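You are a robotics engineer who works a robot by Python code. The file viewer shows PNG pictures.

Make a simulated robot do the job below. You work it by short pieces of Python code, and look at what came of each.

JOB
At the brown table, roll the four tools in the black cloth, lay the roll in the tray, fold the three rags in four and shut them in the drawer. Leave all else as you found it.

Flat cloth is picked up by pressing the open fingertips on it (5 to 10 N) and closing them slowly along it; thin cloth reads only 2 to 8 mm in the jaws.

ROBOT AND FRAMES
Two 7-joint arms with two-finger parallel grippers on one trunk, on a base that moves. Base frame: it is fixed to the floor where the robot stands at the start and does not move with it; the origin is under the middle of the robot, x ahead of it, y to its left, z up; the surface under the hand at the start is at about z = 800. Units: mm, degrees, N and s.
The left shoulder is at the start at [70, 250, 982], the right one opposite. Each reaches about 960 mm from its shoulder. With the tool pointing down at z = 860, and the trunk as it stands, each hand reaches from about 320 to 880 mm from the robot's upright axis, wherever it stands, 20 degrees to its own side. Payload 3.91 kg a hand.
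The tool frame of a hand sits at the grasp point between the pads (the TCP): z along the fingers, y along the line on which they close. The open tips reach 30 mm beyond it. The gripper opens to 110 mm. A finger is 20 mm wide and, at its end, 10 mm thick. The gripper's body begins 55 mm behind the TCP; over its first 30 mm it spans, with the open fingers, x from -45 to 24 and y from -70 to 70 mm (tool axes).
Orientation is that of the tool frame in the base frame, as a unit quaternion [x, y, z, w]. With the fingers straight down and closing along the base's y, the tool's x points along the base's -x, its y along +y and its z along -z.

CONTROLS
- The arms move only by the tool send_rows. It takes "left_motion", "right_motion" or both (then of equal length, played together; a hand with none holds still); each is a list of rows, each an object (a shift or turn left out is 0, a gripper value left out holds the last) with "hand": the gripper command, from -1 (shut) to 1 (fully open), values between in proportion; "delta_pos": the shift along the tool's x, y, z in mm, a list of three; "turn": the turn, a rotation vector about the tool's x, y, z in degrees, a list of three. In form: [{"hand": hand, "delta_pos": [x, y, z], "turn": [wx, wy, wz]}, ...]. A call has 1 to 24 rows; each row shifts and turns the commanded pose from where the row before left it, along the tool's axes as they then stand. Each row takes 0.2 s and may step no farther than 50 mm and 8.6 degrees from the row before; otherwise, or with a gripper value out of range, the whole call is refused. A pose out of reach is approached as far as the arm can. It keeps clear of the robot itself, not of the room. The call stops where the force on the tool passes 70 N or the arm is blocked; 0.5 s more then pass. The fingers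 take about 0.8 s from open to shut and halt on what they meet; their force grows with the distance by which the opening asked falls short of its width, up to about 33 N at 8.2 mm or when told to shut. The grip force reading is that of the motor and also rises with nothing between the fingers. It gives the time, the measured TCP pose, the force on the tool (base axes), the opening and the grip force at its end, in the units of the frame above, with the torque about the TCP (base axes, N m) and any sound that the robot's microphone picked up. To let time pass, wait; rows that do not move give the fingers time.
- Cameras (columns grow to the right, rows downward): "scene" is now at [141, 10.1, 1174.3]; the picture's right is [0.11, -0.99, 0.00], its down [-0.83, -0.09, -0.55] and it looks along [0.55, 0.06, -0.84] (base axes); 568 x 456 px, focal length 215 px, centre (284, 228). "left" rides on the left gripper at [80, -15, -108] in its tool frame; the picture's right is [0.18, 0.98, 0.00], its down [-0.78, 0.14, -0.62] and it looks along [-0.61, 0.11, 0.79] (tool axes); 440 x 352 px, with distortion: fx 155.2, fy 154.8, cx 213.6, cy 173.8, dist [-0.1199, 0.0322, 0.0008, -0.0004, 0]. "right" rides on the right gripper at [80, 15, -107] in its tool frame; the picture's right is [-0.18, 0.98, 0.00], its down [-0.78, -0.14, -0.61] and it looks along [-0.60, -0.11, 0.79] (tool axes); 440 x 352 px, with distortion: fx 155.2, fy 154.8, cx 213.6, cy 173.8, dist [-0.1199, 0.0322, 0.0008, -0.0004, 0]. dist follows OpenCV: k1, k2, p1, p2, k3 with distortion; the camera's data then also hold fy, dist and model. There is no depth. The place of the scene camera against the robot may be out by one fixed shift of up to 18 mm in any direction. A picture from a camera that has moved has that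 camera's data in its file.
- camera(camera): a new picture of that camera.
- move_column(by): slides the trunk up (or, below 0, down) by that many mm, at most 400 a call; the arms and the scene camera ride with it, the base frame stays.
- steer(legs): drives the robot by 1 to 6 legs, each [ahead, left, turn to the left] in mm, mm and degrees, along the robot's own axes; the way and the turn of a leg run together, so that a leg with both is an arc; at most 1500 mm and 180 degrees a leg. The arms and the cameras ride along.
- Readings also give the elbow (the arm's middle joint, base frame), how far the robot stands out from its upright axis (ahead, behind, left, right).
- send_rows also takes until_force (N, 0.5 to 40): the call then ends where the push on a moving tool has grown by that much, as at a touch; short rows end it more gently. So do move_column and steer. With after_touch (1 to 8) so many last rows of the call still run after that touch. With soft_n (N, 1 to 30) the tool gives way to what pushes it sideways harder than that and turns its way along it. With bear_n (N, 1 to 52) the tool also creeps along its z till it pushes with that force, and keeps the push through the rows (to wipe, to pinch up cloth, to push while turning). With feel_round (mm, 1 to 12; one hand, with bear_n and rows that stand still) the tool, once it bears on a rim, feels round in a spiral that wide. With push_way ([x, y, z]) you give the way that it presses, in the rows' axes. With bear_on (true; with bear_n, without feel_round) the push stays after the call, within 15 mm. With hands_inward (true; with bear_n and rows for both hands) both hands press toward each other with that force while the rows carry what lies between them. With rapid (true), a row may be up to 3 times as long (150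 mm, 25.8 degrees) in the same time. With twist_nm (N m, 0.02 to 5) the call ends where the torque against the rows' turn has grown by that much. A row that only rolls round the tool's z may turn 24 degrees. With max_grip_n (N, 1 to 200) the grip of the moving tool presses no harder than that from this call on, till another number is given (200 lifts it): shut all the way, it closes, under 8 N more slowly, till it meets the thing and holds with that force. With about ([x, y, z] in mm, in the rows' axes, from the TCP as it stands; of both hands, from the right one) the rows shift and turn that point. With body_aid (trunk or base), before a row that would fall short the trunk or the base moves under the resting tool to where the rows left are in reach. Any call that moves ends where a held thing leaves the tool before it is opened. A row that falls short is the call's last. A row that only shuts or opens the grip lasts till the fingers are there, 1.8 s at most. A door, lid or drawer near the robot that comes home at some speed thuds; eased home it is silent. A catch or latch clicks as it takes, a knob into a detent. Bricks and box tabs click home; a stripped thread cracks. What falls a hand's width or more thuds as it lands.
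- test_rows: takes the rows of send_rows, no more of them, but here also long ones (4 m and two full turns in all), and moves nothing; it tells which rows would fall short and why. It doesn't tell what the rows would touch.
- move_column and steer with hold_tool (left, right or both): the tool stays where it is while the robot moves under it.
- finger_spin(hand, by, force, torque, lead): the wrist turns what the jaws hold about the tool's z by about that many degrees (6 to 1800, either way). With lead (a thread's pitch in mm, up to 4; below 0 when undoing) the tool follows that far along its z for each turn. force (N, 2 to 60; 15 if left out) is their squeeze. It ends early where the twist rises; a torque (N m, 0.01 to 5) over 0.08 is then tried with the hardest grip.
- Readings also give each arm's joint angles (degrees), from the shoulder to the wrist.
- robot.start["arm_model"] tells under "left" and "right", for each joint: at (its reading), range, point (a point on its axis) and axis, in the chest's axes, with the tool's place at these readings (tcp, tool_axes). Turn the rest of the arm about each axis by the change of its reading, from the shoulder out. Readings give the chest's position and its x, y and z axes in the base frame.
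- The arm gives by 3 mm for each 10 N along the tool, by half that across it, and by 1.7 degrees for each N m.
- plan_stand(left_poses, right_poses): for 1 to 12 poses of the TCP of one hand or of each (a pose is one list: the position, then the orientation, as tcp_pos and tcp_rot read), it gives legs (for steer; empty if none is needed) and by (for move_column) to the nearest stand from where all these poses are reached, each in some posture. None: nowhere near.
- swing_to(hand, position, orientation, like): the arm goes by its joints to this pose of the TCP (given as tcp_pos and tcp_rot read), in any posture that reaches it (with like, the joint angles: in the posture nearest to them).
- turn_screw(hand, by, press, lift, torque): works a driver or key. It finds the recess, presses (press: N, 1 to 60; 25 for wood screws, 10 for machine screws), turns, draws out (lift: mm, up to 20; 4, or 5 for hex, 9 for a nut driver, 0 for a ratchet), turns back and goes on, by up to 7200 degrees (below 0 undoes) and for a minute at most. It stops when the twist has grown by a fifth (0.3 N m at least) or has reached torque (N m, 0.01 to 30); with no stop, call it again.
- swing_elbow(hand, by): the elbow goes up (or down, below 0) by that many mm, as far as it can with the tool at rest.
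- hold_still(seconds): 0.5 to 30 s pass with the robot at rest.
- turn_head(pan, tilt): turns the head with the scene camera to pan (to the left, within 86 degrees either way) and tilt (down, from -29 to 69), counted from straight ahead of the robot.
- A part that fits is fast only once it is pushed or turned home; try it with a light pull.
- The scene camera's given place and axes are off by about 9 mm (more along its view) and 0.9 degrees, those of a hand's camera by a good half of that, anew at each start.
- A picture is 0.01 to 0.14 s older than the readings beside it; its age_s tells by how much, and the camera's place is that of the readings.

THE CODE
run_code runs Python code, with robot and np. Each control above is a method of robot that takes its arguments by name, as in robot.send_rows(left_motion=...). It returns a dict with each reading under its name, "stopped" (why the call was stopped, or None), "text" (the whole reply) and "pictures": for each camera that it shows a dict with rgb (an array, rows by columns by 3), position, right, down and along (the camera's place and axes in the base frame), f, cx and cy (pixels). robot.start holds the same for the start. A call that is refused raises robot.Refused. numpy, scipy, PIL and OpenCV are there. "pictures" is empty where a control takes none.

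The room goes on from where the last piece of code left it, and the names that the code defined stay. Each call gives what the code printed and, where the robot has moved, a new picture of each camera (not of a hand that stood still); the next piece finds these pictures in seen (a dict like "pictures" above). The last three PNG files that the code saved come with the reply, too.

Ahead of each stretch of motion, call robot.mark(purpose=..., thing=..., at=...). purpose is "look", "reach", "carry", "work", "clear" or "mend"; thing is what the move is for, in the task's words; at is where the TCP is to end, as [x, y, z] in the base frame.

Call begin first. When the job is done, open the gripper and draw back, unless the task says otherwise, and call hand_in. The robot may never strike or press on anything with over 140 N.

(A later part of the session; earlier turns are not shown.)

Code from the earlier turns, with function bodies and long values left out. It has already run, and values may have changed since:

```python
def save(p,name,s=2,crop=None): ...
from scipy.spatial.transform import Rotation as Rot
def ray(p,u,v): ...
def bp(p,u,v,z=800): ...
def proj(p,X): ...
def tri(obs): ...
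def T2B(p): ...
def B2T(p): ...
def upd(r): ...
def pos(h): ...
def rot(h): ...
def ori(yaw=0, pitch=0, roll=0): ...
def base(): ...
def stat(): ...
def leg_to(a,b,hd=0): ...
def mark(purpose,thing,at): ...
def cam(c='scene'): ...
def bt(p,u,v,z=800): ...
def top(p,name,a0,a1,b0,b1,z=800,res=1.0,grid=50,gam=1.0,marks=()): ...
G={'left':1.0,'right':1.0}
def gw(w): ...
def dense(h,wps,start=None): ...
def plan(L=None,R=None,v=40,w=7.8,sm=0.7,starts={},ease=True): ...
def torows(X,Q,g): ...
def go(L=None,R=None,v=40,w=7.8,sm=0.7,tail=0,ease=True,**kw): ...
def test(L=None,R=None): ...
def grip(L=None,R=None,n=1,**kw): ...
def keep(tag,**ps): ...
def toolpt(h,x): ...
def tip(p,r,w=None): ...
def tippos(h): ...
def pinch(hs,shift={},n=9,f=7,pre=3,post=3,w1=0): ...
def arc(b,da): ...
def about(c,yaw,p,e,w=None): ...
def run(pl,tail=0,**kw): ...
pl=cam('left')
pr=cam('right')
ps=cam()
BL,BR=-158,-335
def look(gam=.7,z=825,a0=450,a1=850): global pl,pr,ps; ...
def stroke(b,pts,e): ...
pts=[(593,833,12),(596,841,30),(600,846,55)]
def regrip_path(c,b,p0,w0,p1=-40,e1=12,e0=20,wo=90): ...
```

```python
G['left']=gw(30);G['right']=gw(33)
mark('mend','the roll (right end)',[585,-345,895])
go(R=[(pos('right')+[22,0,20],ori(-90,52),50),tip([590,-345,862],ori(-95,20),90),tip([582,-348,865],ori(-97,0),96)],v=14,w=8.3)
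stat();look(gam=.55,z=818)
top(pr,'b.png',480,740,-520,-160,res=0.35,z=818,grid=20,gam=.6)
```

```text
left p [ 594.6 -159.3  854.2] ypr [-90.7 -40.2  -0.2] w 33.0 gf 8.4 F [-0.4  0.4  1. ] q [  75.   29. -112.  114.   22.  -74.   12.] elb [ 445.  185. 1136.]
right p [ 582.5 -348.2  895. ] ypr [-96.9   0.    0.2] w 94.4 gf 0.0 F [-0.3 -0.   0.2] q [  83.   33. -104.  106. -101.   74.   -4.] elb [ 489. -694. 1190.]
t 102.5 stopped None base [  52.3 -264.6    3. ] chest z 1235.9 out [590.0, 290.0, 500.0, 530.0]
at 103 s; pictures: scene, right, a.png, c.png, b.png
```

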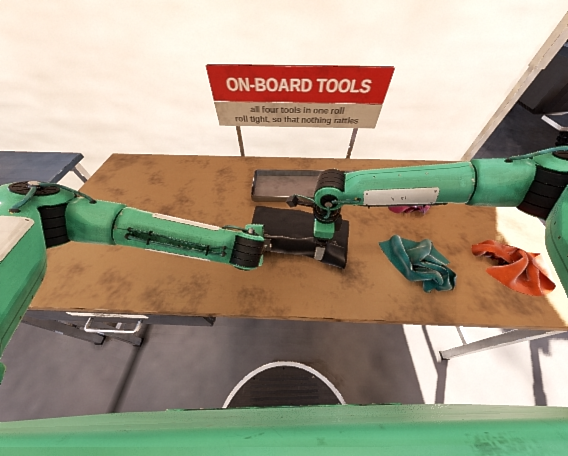

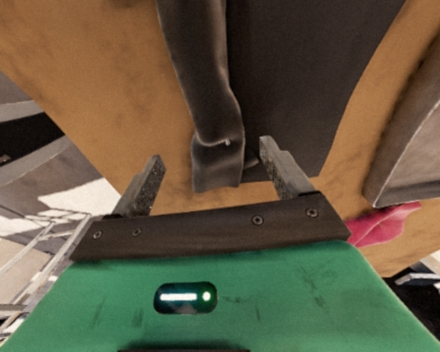

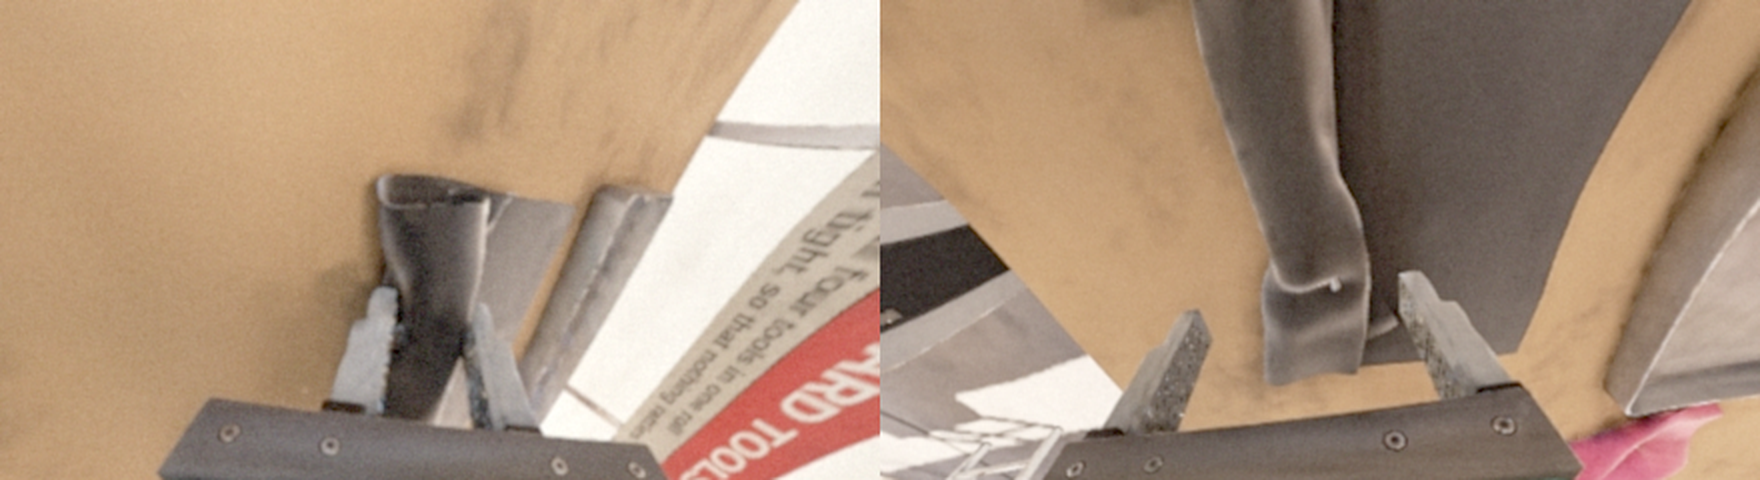

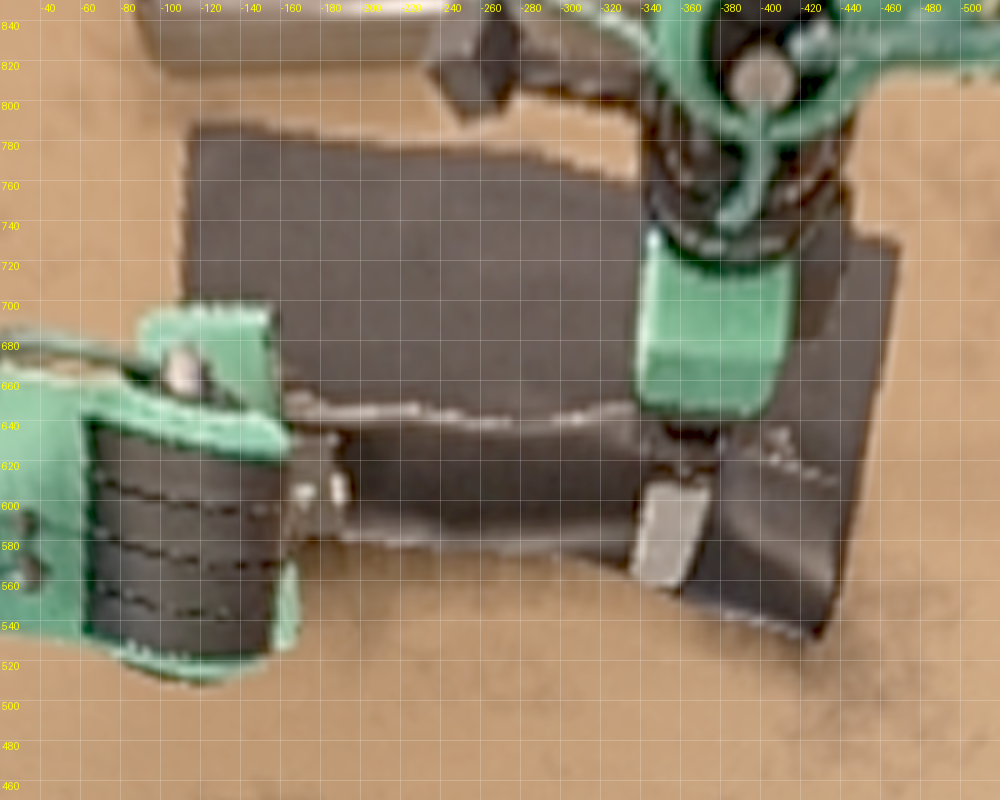

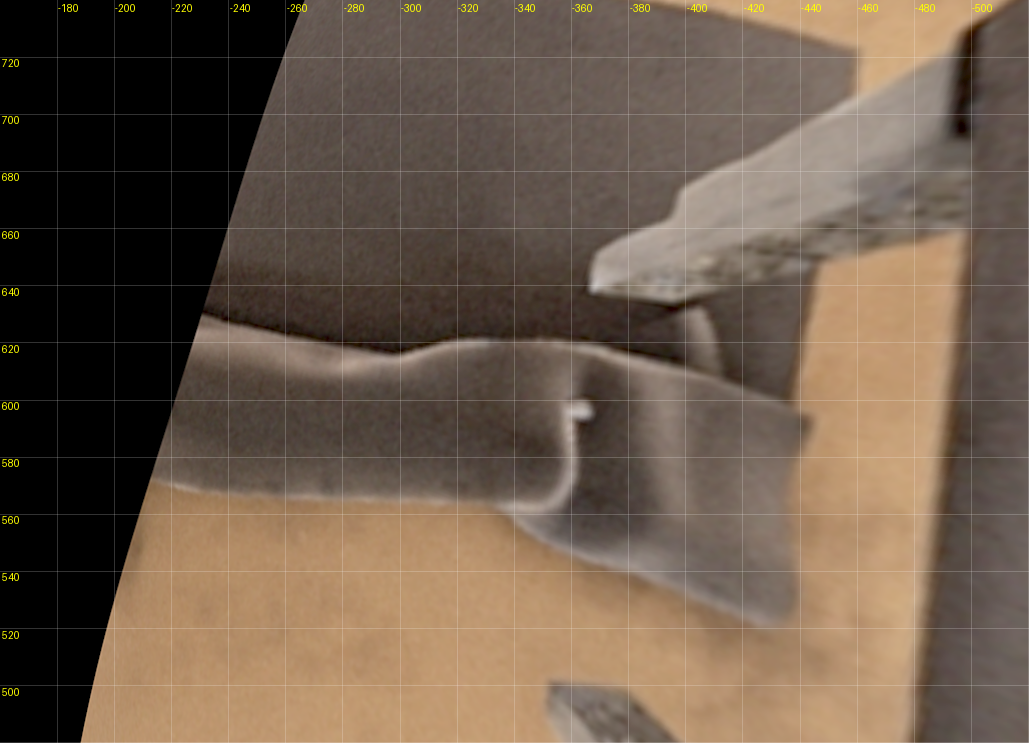

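```python
mark('clear','the roll',[560,-158,900])
r0=rot('left');d=r0.apply([0,0,1])
up=np.array([np.cos(np.radians(40)),0,np.sin(np.radians(40))])
go(L=[(pos('left')+up*8+[0,0,-1],None,54),(pos('left')+up*10-d*38,None,60)],v=[3,10],ease=False)
mark('reach','the black cloth (far edge)',[765,-160,870])
go(L=[tip([610,-150,885],ori(-70,-22),56),tip([730,-156,875],ori(-20,0),46),tip([765,-160,850],ori(-10,0),46)],R=[tip([620,-375,880],ori(-70,0),70),tip([700,-402,875],ori(-20,0),46),tip([722,-408,850],ori(-10,0),46)],v=30,w=8.3)
stat();look(gam=.6,z=805)
top(pl,'b.png',500,850,-400,-40,res=0.4,z=803,grid=20,gam=.6)
top(pr,'a.png',500,850,-540,-180,res=0.4,z=803,grid=20,gam=.6)
```

```text
left p [ 764.2 -160.1  880.7] ypr [-10.   -0.4  -0.1] w 46.1 gf 0.1 F [-0.3 -0.3  0.1] q [ 74.  14. -86.  61.  76. -82.  35.] elb [ 485.   84. 1127.]
right p [ 721.3 -408.7  880.5] ypr [-10.4  -0.1  -0.3] w 46.4 gf 0.0 F [-0.6  0.1 -0.1] q [  84.   31. -105.   81.  -93.   71. -115.] elb [ 495. -680. 1194.]
t 107.8 stopped None base [  52.2 -264.5    3. ] chest z 1235.6 out [770.0, 290.0, 400.0, 520.0]
at 108 s; pictures: scene, right, left, c.png, b.png, a.png
```

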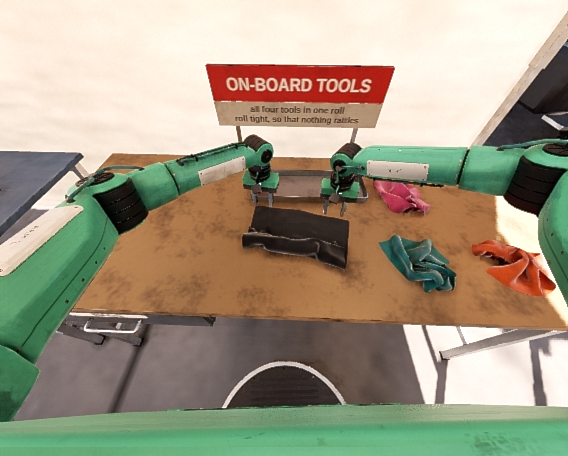

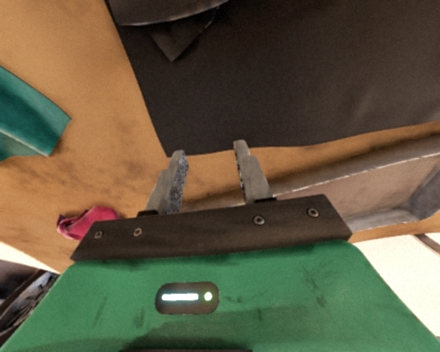

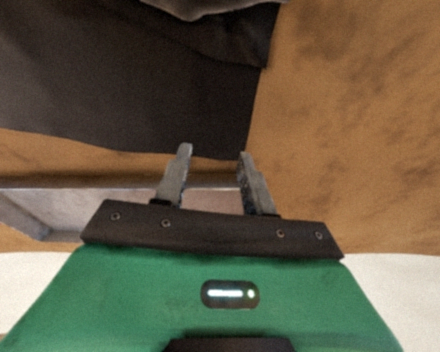

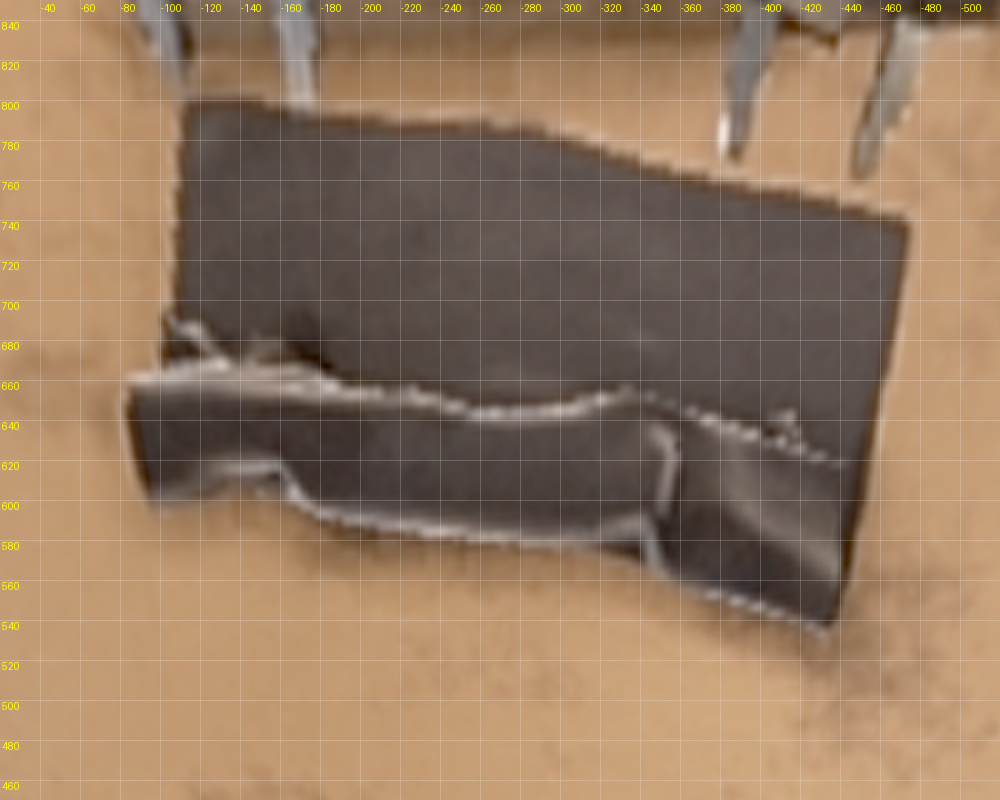

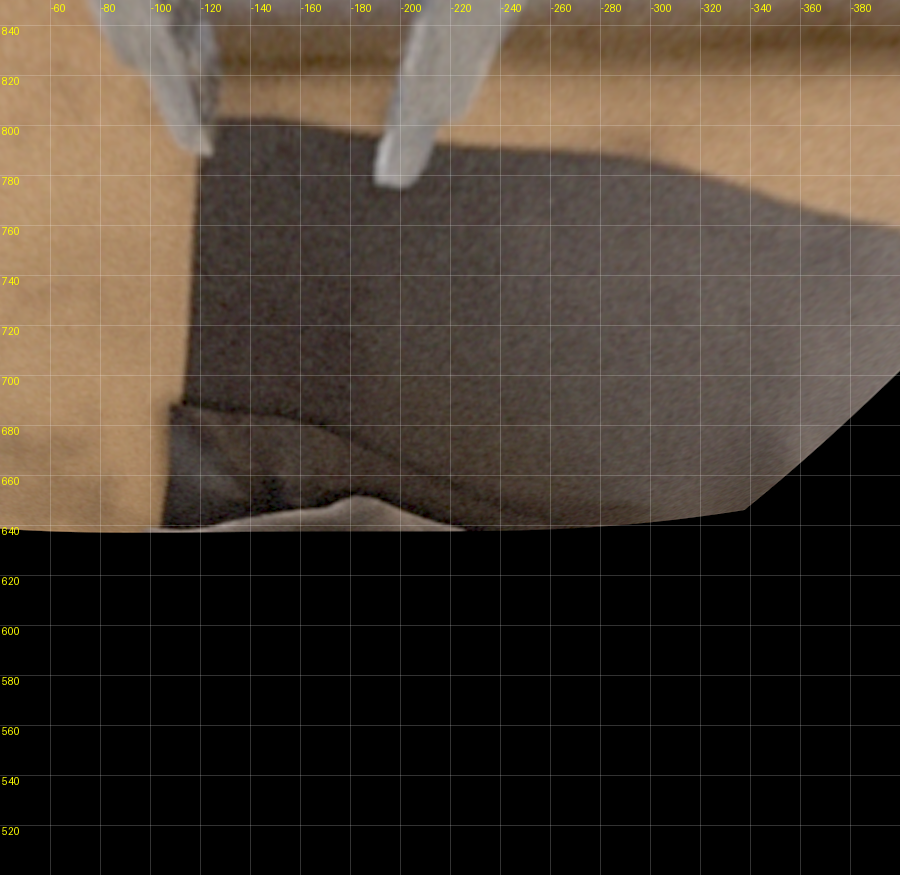

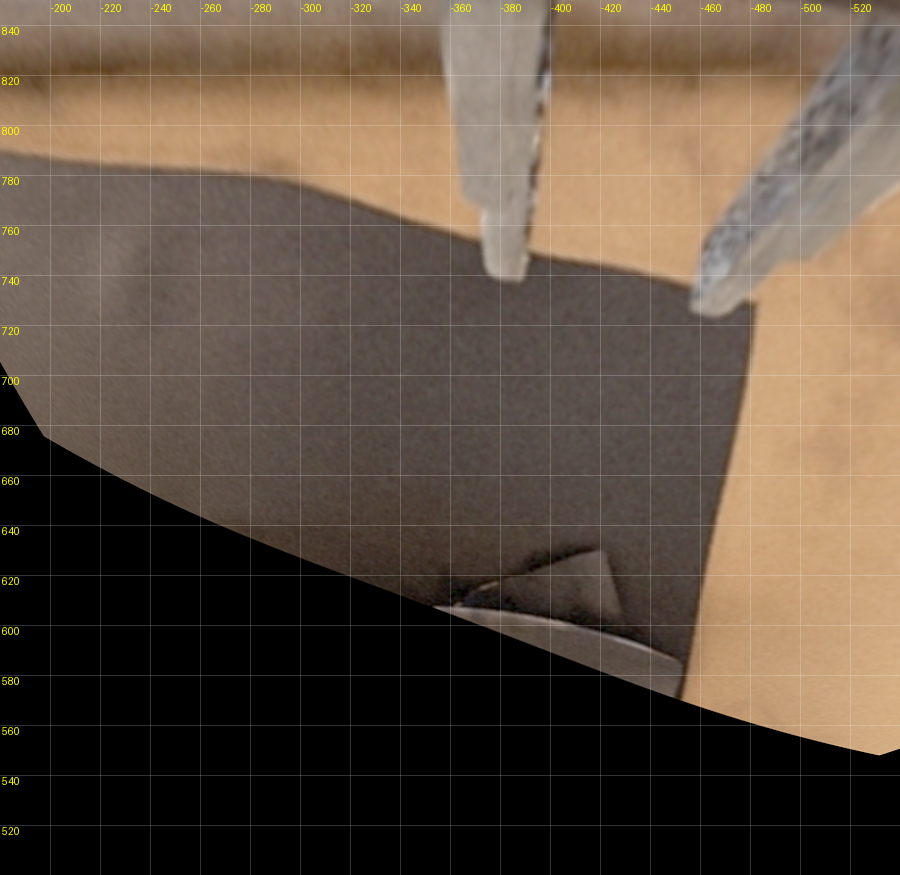

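```python
YW=-11
U=np.array([np.cos(np.radians(YW)),np.sin(np.radians(YW)),0]);V=np.array([-U[1],U[0],0])
mark('reach','the black cloth (far edge)',[784,-170,833])
go(L=[([784,-170,848],ori(-9)),([784,-170,835],None)],R=[([732,-424,848],ori(-11)),([732,-424,835],None)],v=[16,7])
mark('work','the black cloth (pinch the far edge)',[780,-188,832])
pinch(['left','right'],{'left':-V*18,'right':V*18})
stat()
```

```text
[]
left p [ 780.6 -185.9  833. ] ypr [-9.  -0.1  0.2] w 2.4 gf 33.0 F [0.4 0.9 5.1] q [ 71.   6. -87.  48.  75. -78.  31.] elb [ 488.   31. 1108.]
right p [ 736.2 -406.4  830.4] ypr [-11.    0.1   0.2] w 2.4 gf 33.4 F [-1.8 -1.1  7.2] q [  79.   28. -105.   73.  -94.   68. -118.] elb [ 500. -659. 1163.]
t 113.2 stopped None base [  52.3 -264.6    3. ] chest z 1236.4 out [780.0, 290.0, 340.0, 500.0]
at 113 s; pictures: scene, right, left
```

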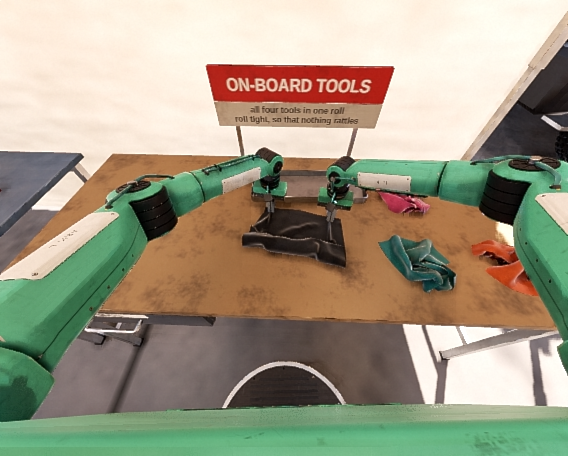

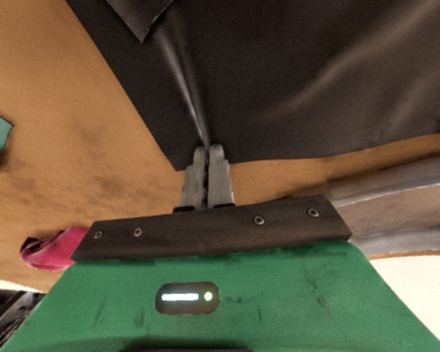

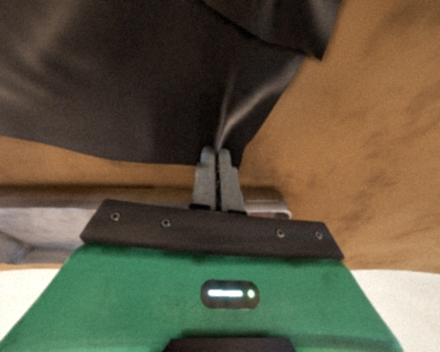

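```python
CL=tippos('left')-U*166;CR=tippos('right')-U*160
CL[2]=0;CR[2]=0
print(CL,CR)
def oriU(p,y=YW): return Rot.from_rotvec(V*p,degrees=True)*ori(y)
def wrap(C,pts,dv=0): return [tip(C+U*u+V*dv+[0,0,z],oriU(p)) for u,z,p in pts]
pts=[(154,835,0),(126,885,-3),(78,922,-8),(20,930,-15),(-32,910,-22),(-58,875,-28)]
mark('work','the black cloth (wind the tail round the roll)',CL-U*72+[0,0,900])
go(L=wrap(CL,pts,2),R=wrap(CR,pts,-2),v=17,tail=2)
stat();look(gam=.6)
```

```text
[ 617.7 -154.1    0. ] [ 579.1 -375.8    0. ]
left p [ 547.3 -139.1  898.1] ypr [-12.3 -27.4  -6.1] w 2.4 gf 32.8 F [-0.2 -0.1  0.3] q [ 67.  39. -93. 124.  38. -77.  76.] elb [ 393.  241. 1106.]
right p [ 506.8 -363.5  898.1] ypr [-12.4 -27.7  -5.8] w 2.4 gf 33.0 F [-0.6 -0.   0.3] q [  84.   32. -115.  130. -139.   86.  -58.] elb [ 491. -688. 1189.]
t 118.8 stopped None base [  52.3 -264.6    3. ] chest z 1235.1 out [520.0, 290.0, 560.0, 530.0]
at 119 s; pictures: scene, right, left, a.png, c.png
```

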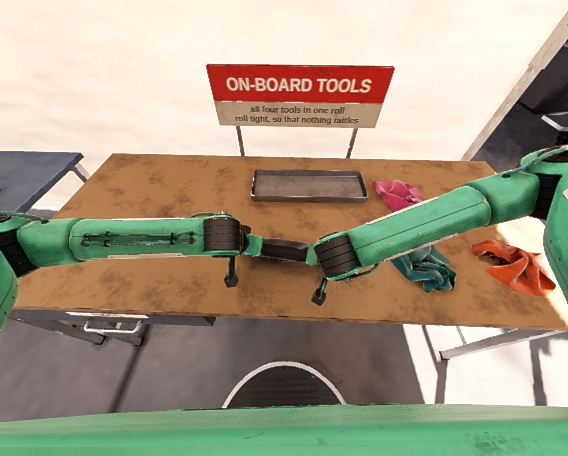

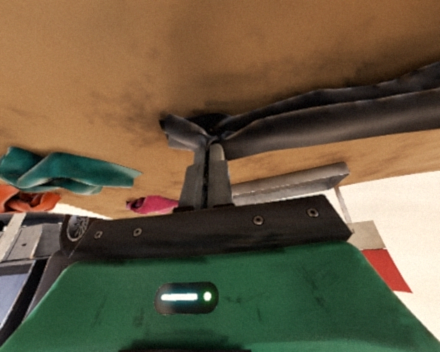

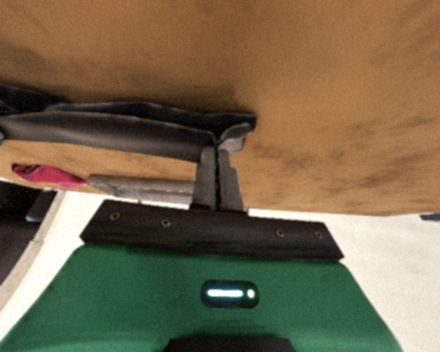

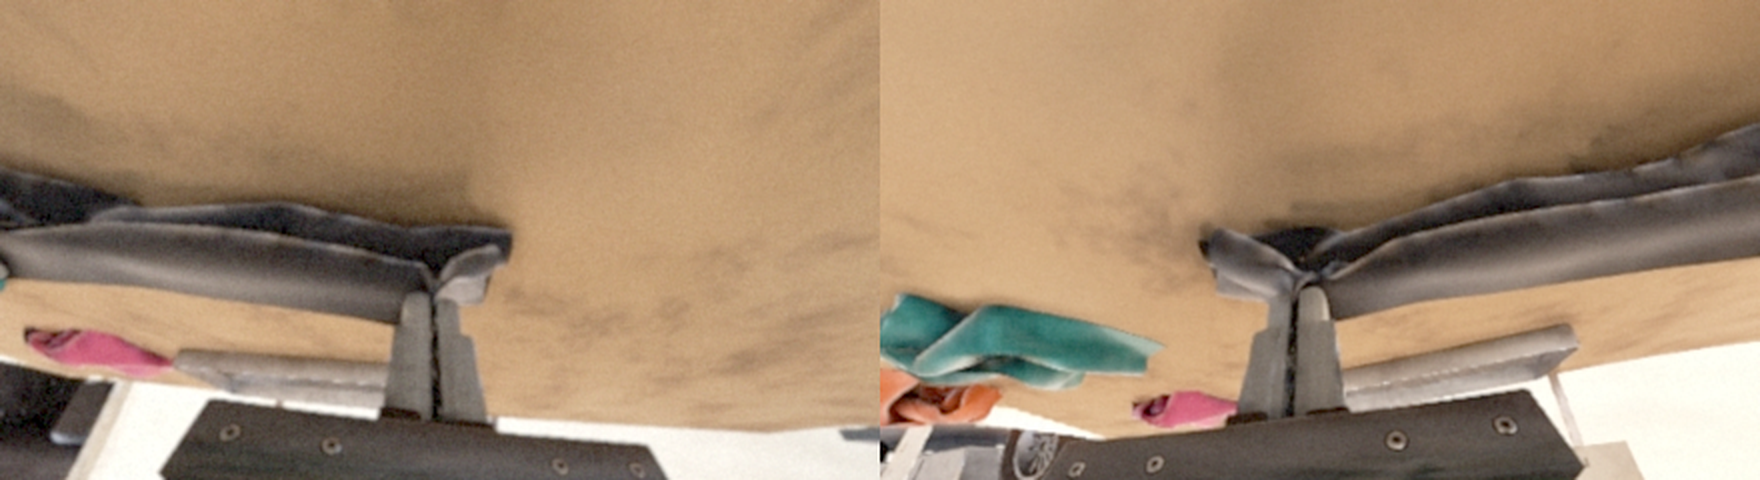

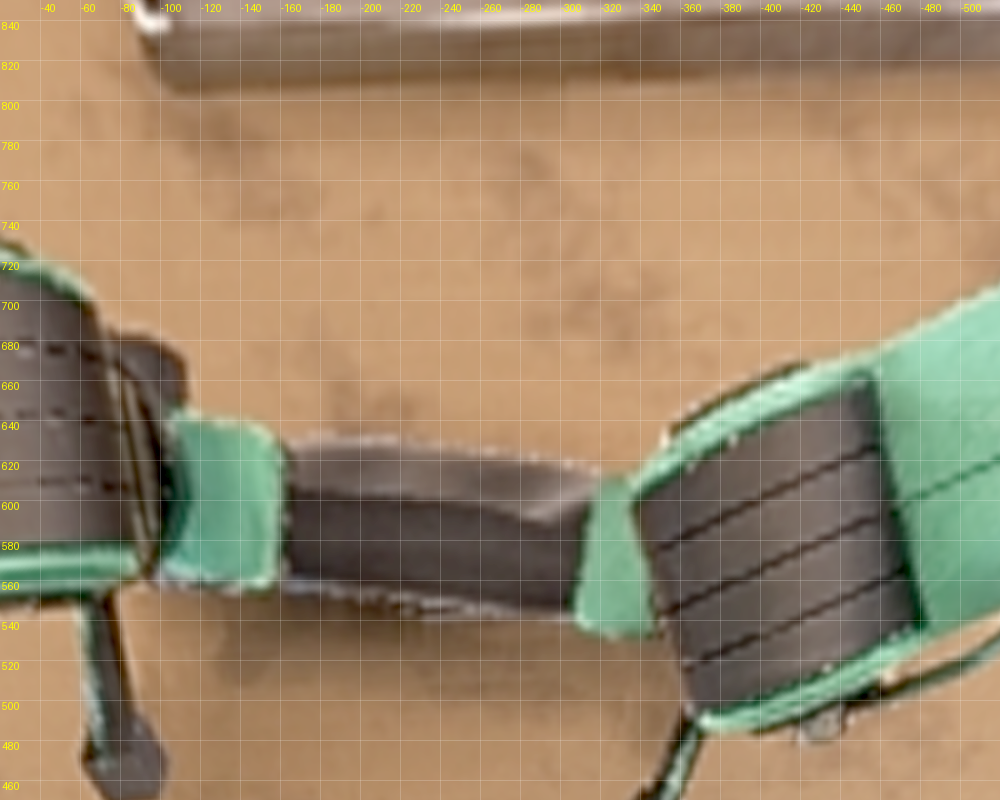

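```python
top(pl,'a.png',480,760,-400,-40,res=0.4,z=810,grid=20,gam=.6,marks=[tippos('left')])
top(pr,'b.png',480,760,-500,-140,res=0.4,z=810,grid=20,gam=.6,marks=[tippos('right')])
```

```text
at 119 s; pictures: a.png, b.png
```

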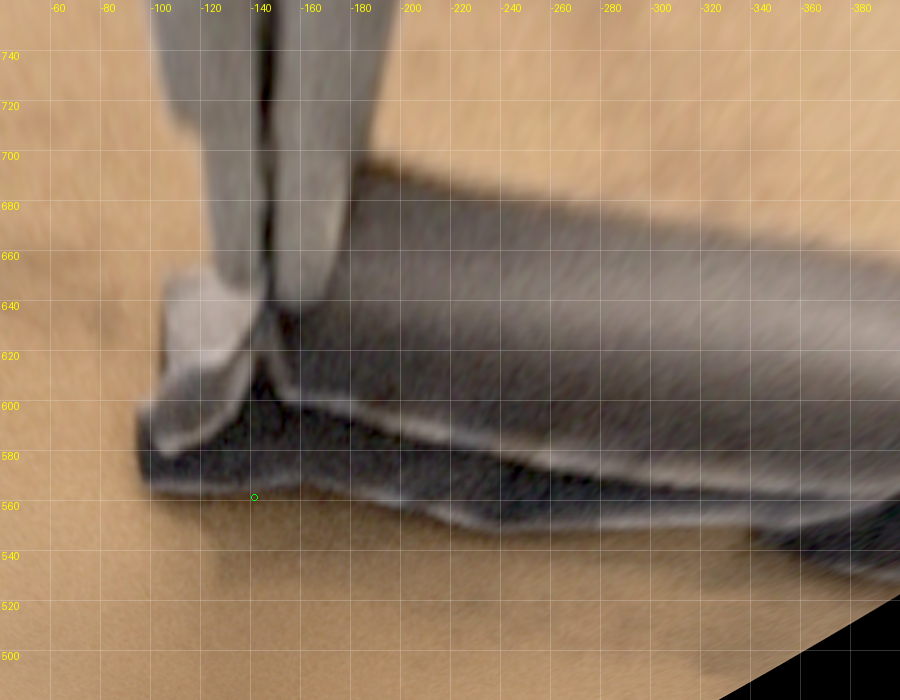

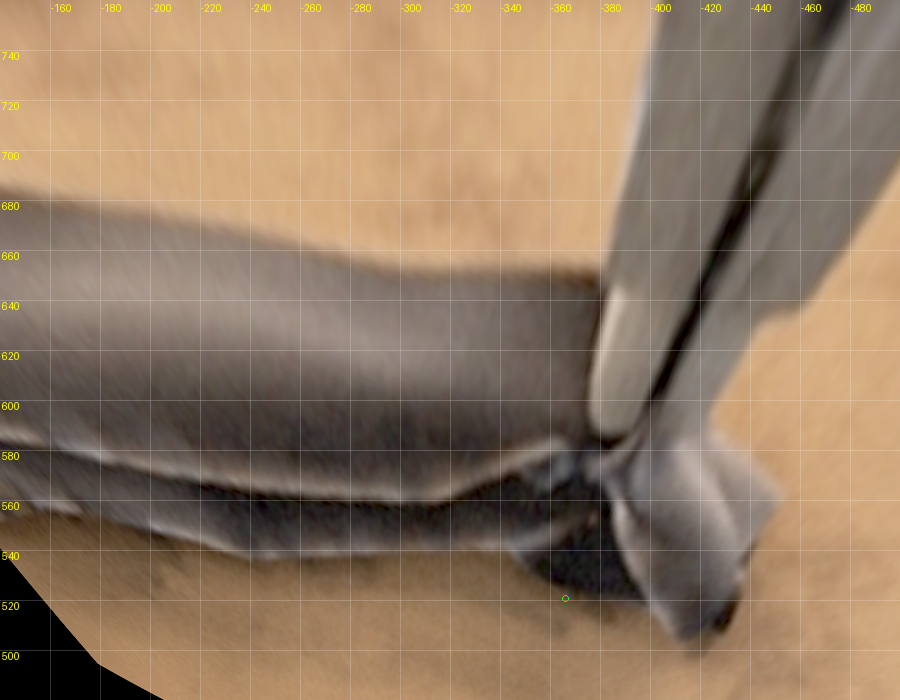

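```python
pts=[(-76,853,-33),(-86,828,-38),(-82,812,-42)]
mark('work','the black cloth (wind the tail round the roll)',CL-U*102+[0,0,834])
go(L=wrap(CL,pts,3),R=wrap(CR,pts,-3),v=11,tail=2)
stat();look(gam=.6)
top(pl,'b.png',480,760,-400,-40,res=0.4,z=808,grid=20,gam=.6,marks=[tippos('left')])
```

```text
left p [ 517.1 -132.3  834.4] ypr [-14.4 -41.   -9.5] w 2.4 gf 33.4 F [-0.2 -0.5  1.9] q [  55.   41. -100.  125.    6.  -73.   86.] elb [ 353.  252. 1055.]
right p [ 477.9 -359.1  834.6] ypr [-14.5 -40.7  -9.6] w 2.4 gf 33.5 F [-0.2  0.6  0.6] q [  74.   24. -125.  127. -161.   97.  -47.] elb [ 498. -643. 1125.]
t 121.1 stopped None base [  52.3 -264.6    3. ] chest z 1236.3 out [510.0, 290.0, 570.0, 480.0]
at 122 s; pictures: scene, right, left, a.png, c.png, b.png
```

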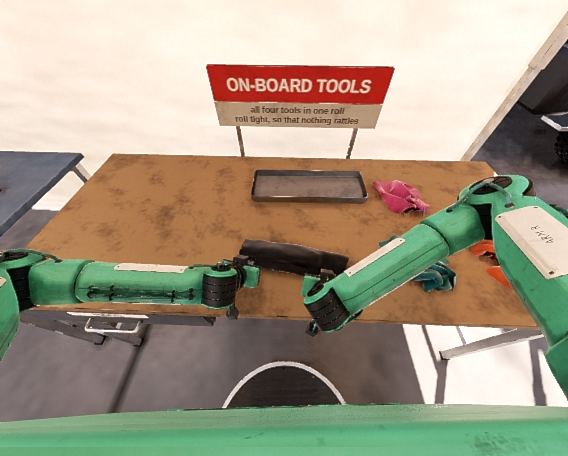

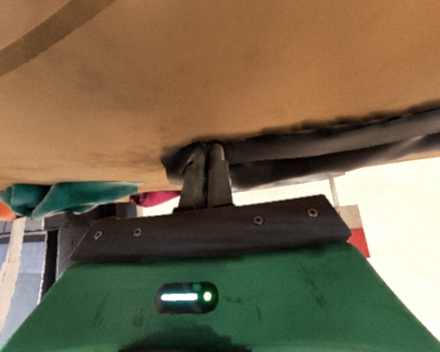

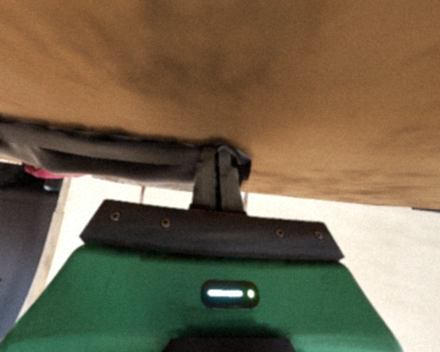

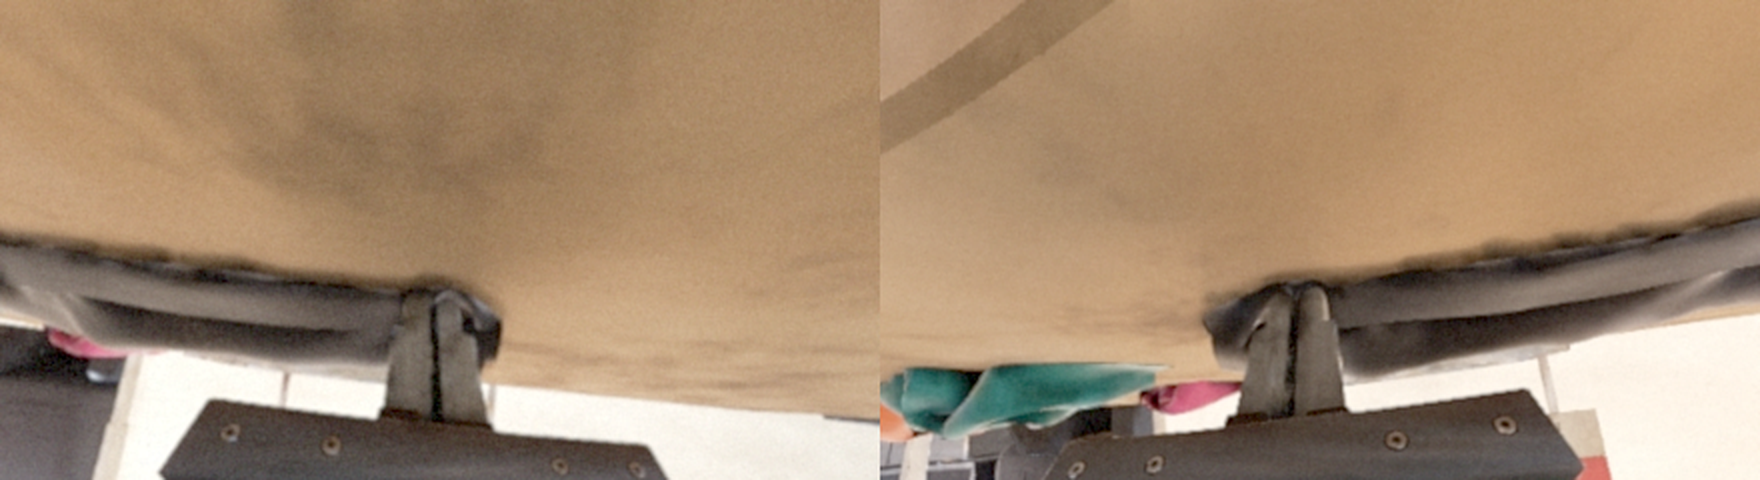

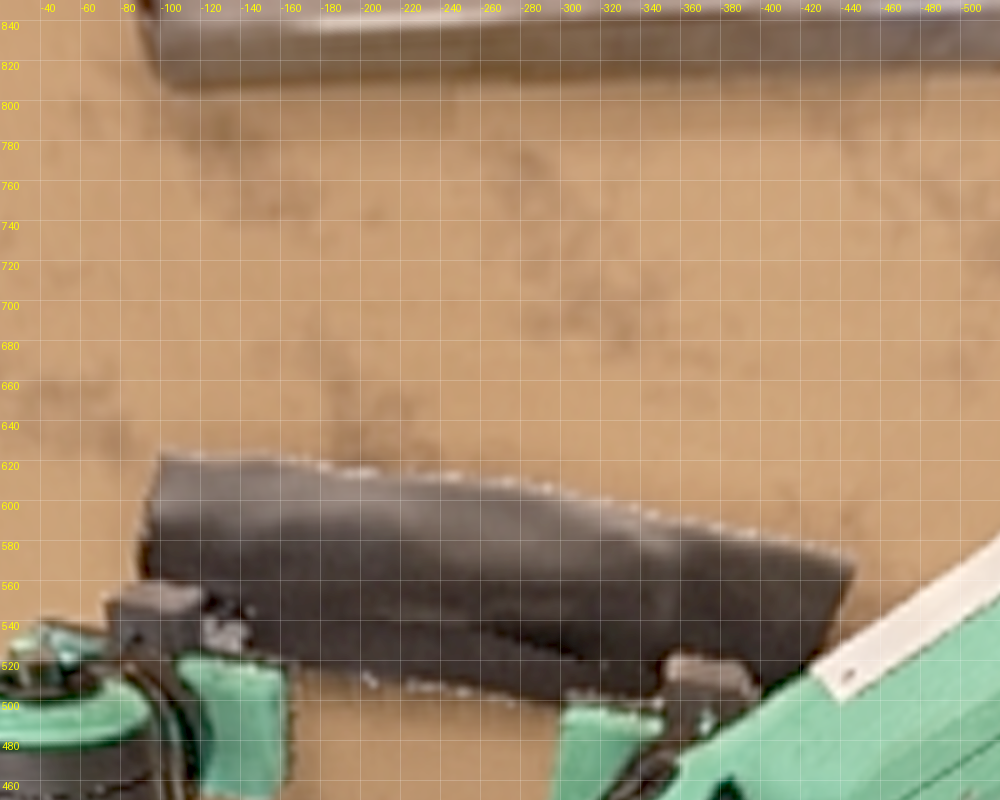

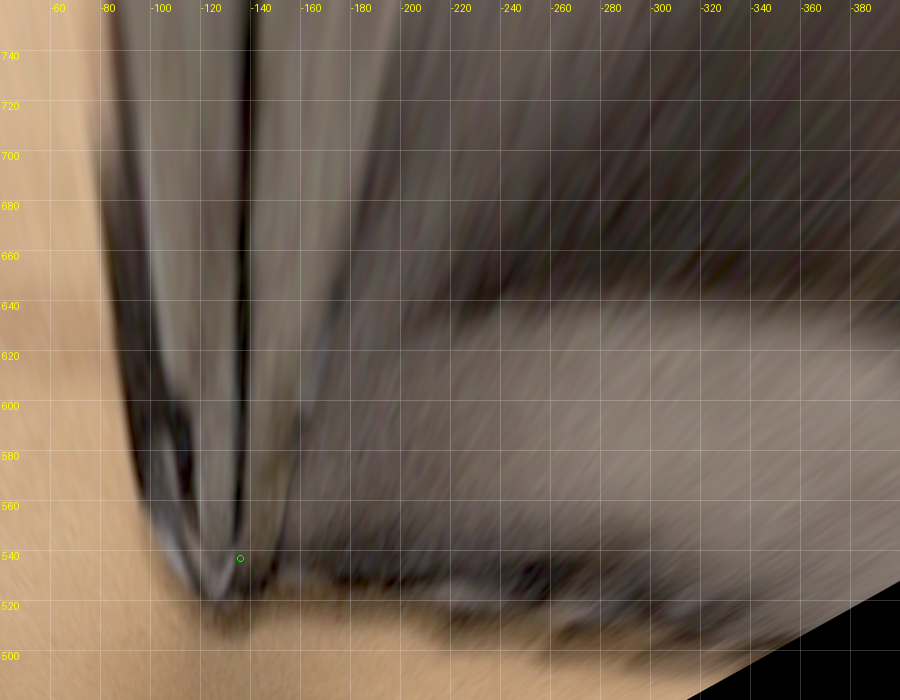

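```python
mark('clear','the roll',pos('left')+[-25,8,30])
go(L=[(pos('left')+V*9+[0,0,1],None,22)],R=[(pos('right')-V*9+[0,0,1],None,22)],v=3,ease=False)
mark('reach','the roll',[585,-165,905])
go(L=[(pos('left')-U*24+[0,0,36],None,24),tip([550,-150,890],ori(-55,-10),70),tip([586,-165,878],ori(-98,0),96)],R=[(pos('right')-U*24+[0,0,36],None,24),tip([520,-365,890],ori(-55,-10),70),tip([558,-340,878],ori(-98,0),96)],v=[18,30,30],w=8.3)
stat();look(gam=.6,z=822,a0=420,a1=720)
top(pl,'b.png',450,700,-400,-40,res=0.4,z=822,grid=20,gam=.6)
```

```text
left p [ 585.4 -165.1  907.9] ypr [-98.6   0.1  -0.1] w 97.1 gf 0.1 F [-0.3 -0.1  0.3] q [  84.   27. -103.  103.   81.  -75.  -24.] elb [ 464.  174. 1195.]
right p [ 557.8 -340.1  908.3] ypr [-98.3   0.2   0.1] w 97.2 gf 0.1 F [-0.4 -0.1  0. ] q [  70.   34.  -88.  111. -108.   88.   -2.] elb [ 469. -700. 1121.]
t 127.6 stopped None base [  52.3 -264.6    3. ] chest z 1235.3 out [600.0, 290.0, 490.0, 530.0]
at 128 s; pictures: scene, right, left, a.png, c.png, b.png
```

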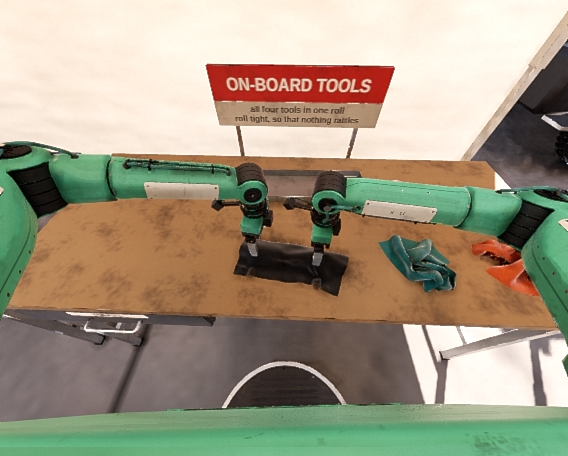

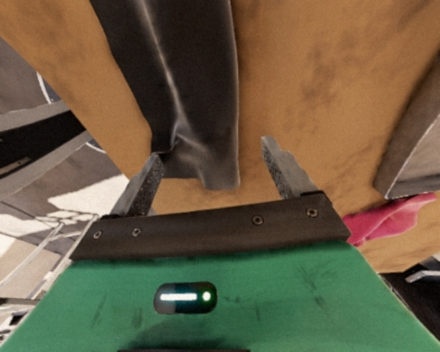

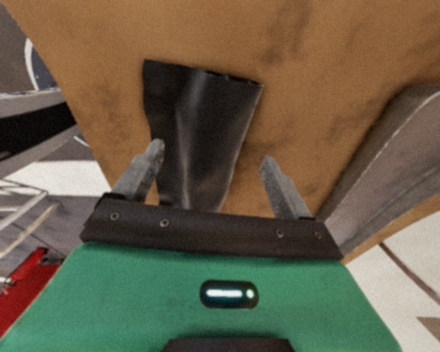

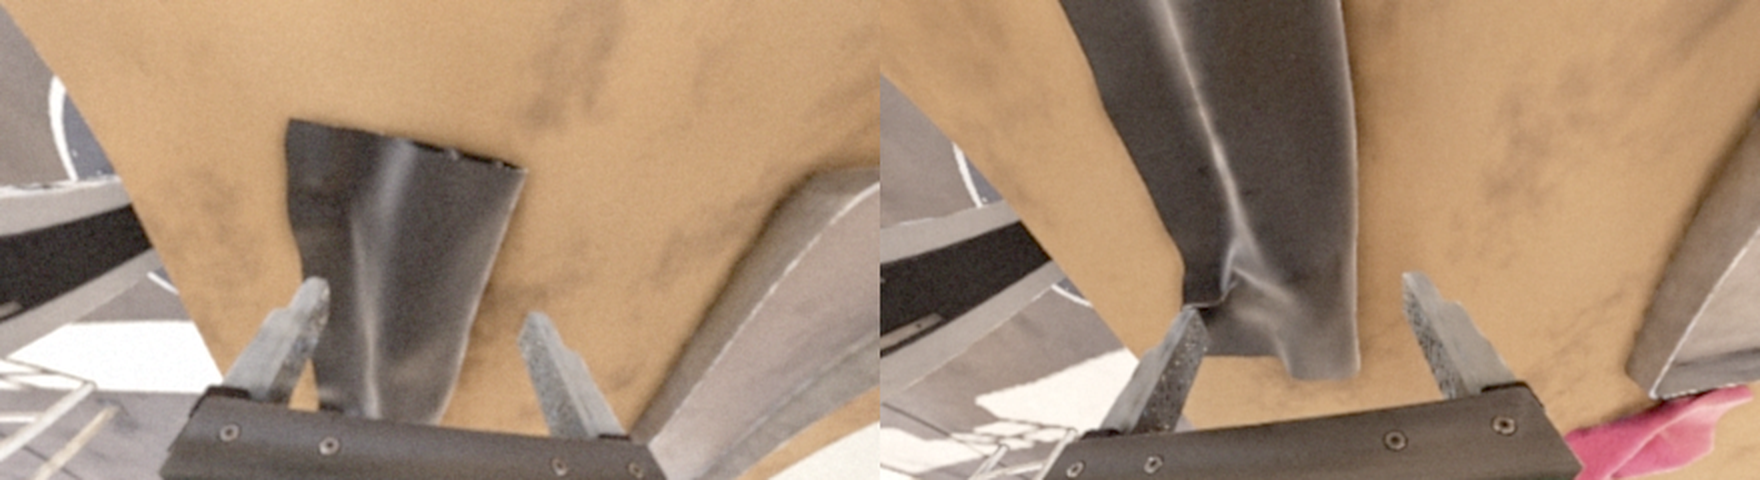

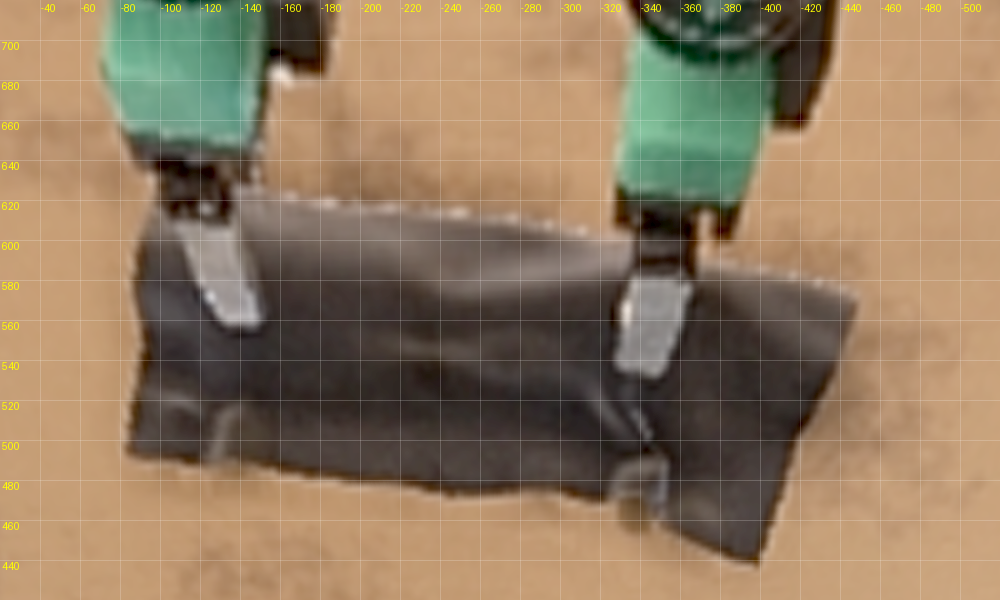

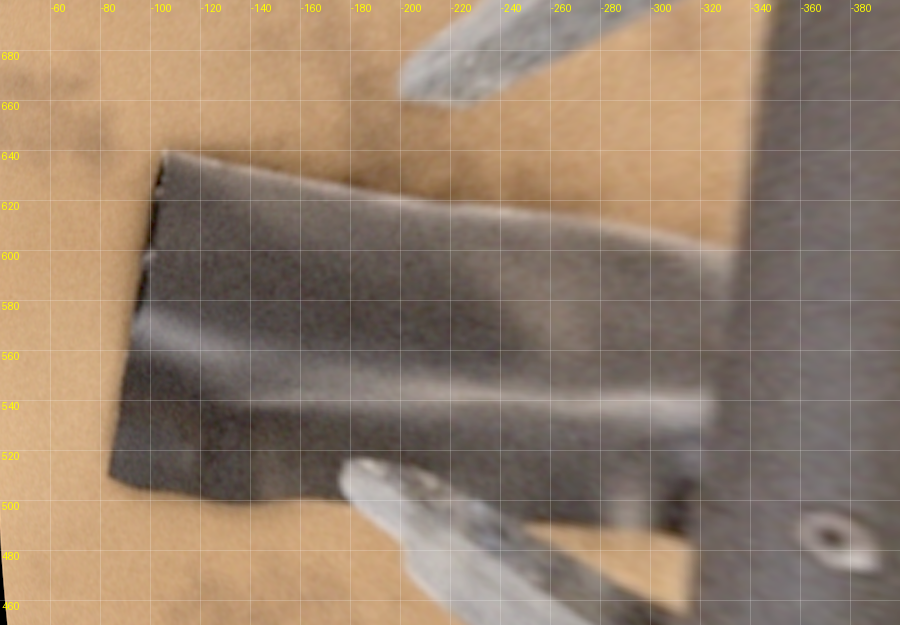

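```python
mark('reach','the roll',[587,-166,836])
go(L=[tip([587,-166,840],ori(-98,0),104),tip([587,-166,805.5],None or ori(-98,0),104)],R=[tip([560,-338,840],ori(-98,0),104),tip([560,-338,805.5],ori(-98,0),104)],v=[18,10])
stat()
grip(L=30,R=30,n=9);go(L=[(None,None)],R=[(None,None)],tail=1)
stat();look(gam=.6,z=822,a0=420,a1=720)
```

```text
left p [ 587.  -165.9  835.3] ypr [-97.7  -0.1  -0.1] w 104.0 gf 0.0 F [-0.1 -0.1  0.3] q [  78.   25. -106.   98.   75.  -71.  -24.] elb [ 463.  162. 1153.]
right p [ 560.1 -338.8  834.9] ypr [-97.8  -0.1   0.1] w 104.4 gf 0.1 F [-0.1 -0.2 -0.2] q [  65.   33.  -91.  106. -115.   82.   -4.] elb [ 460. -692. 1088.]
t 129.3 stopped None base [  52.3 -264.6    3. ] chest z 1235.3 out [610.0, 290.0, 480.0, 520.0]
left p [ 588.6 -165.5  837.8] ypr [-97.2  -1.   -0. ] w 63.1 gf 28.5 F [3.9 1.  4.7] q [  79.   25. -107.   98.   75.  -70.  -23.] elb [ 463.  161. 1158.]
right p [ 558.6 -337.8  836.6] ypr [-96.4   0.    0.3] w 44.0 gf 30.0 F [-4.4 -1.4  3.4] q [  65.   33.  -91.  106. -114.   82.   -6.] elb [ 461. -692. 1089.]
t 138.1 stopped None base [  52.3 -264.6    3. ] chest z 1235.5 out [600.0, 290.0, 480.0, 520.0]
at 138 s; pictures: scene, right, left, a.png, c.png
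```

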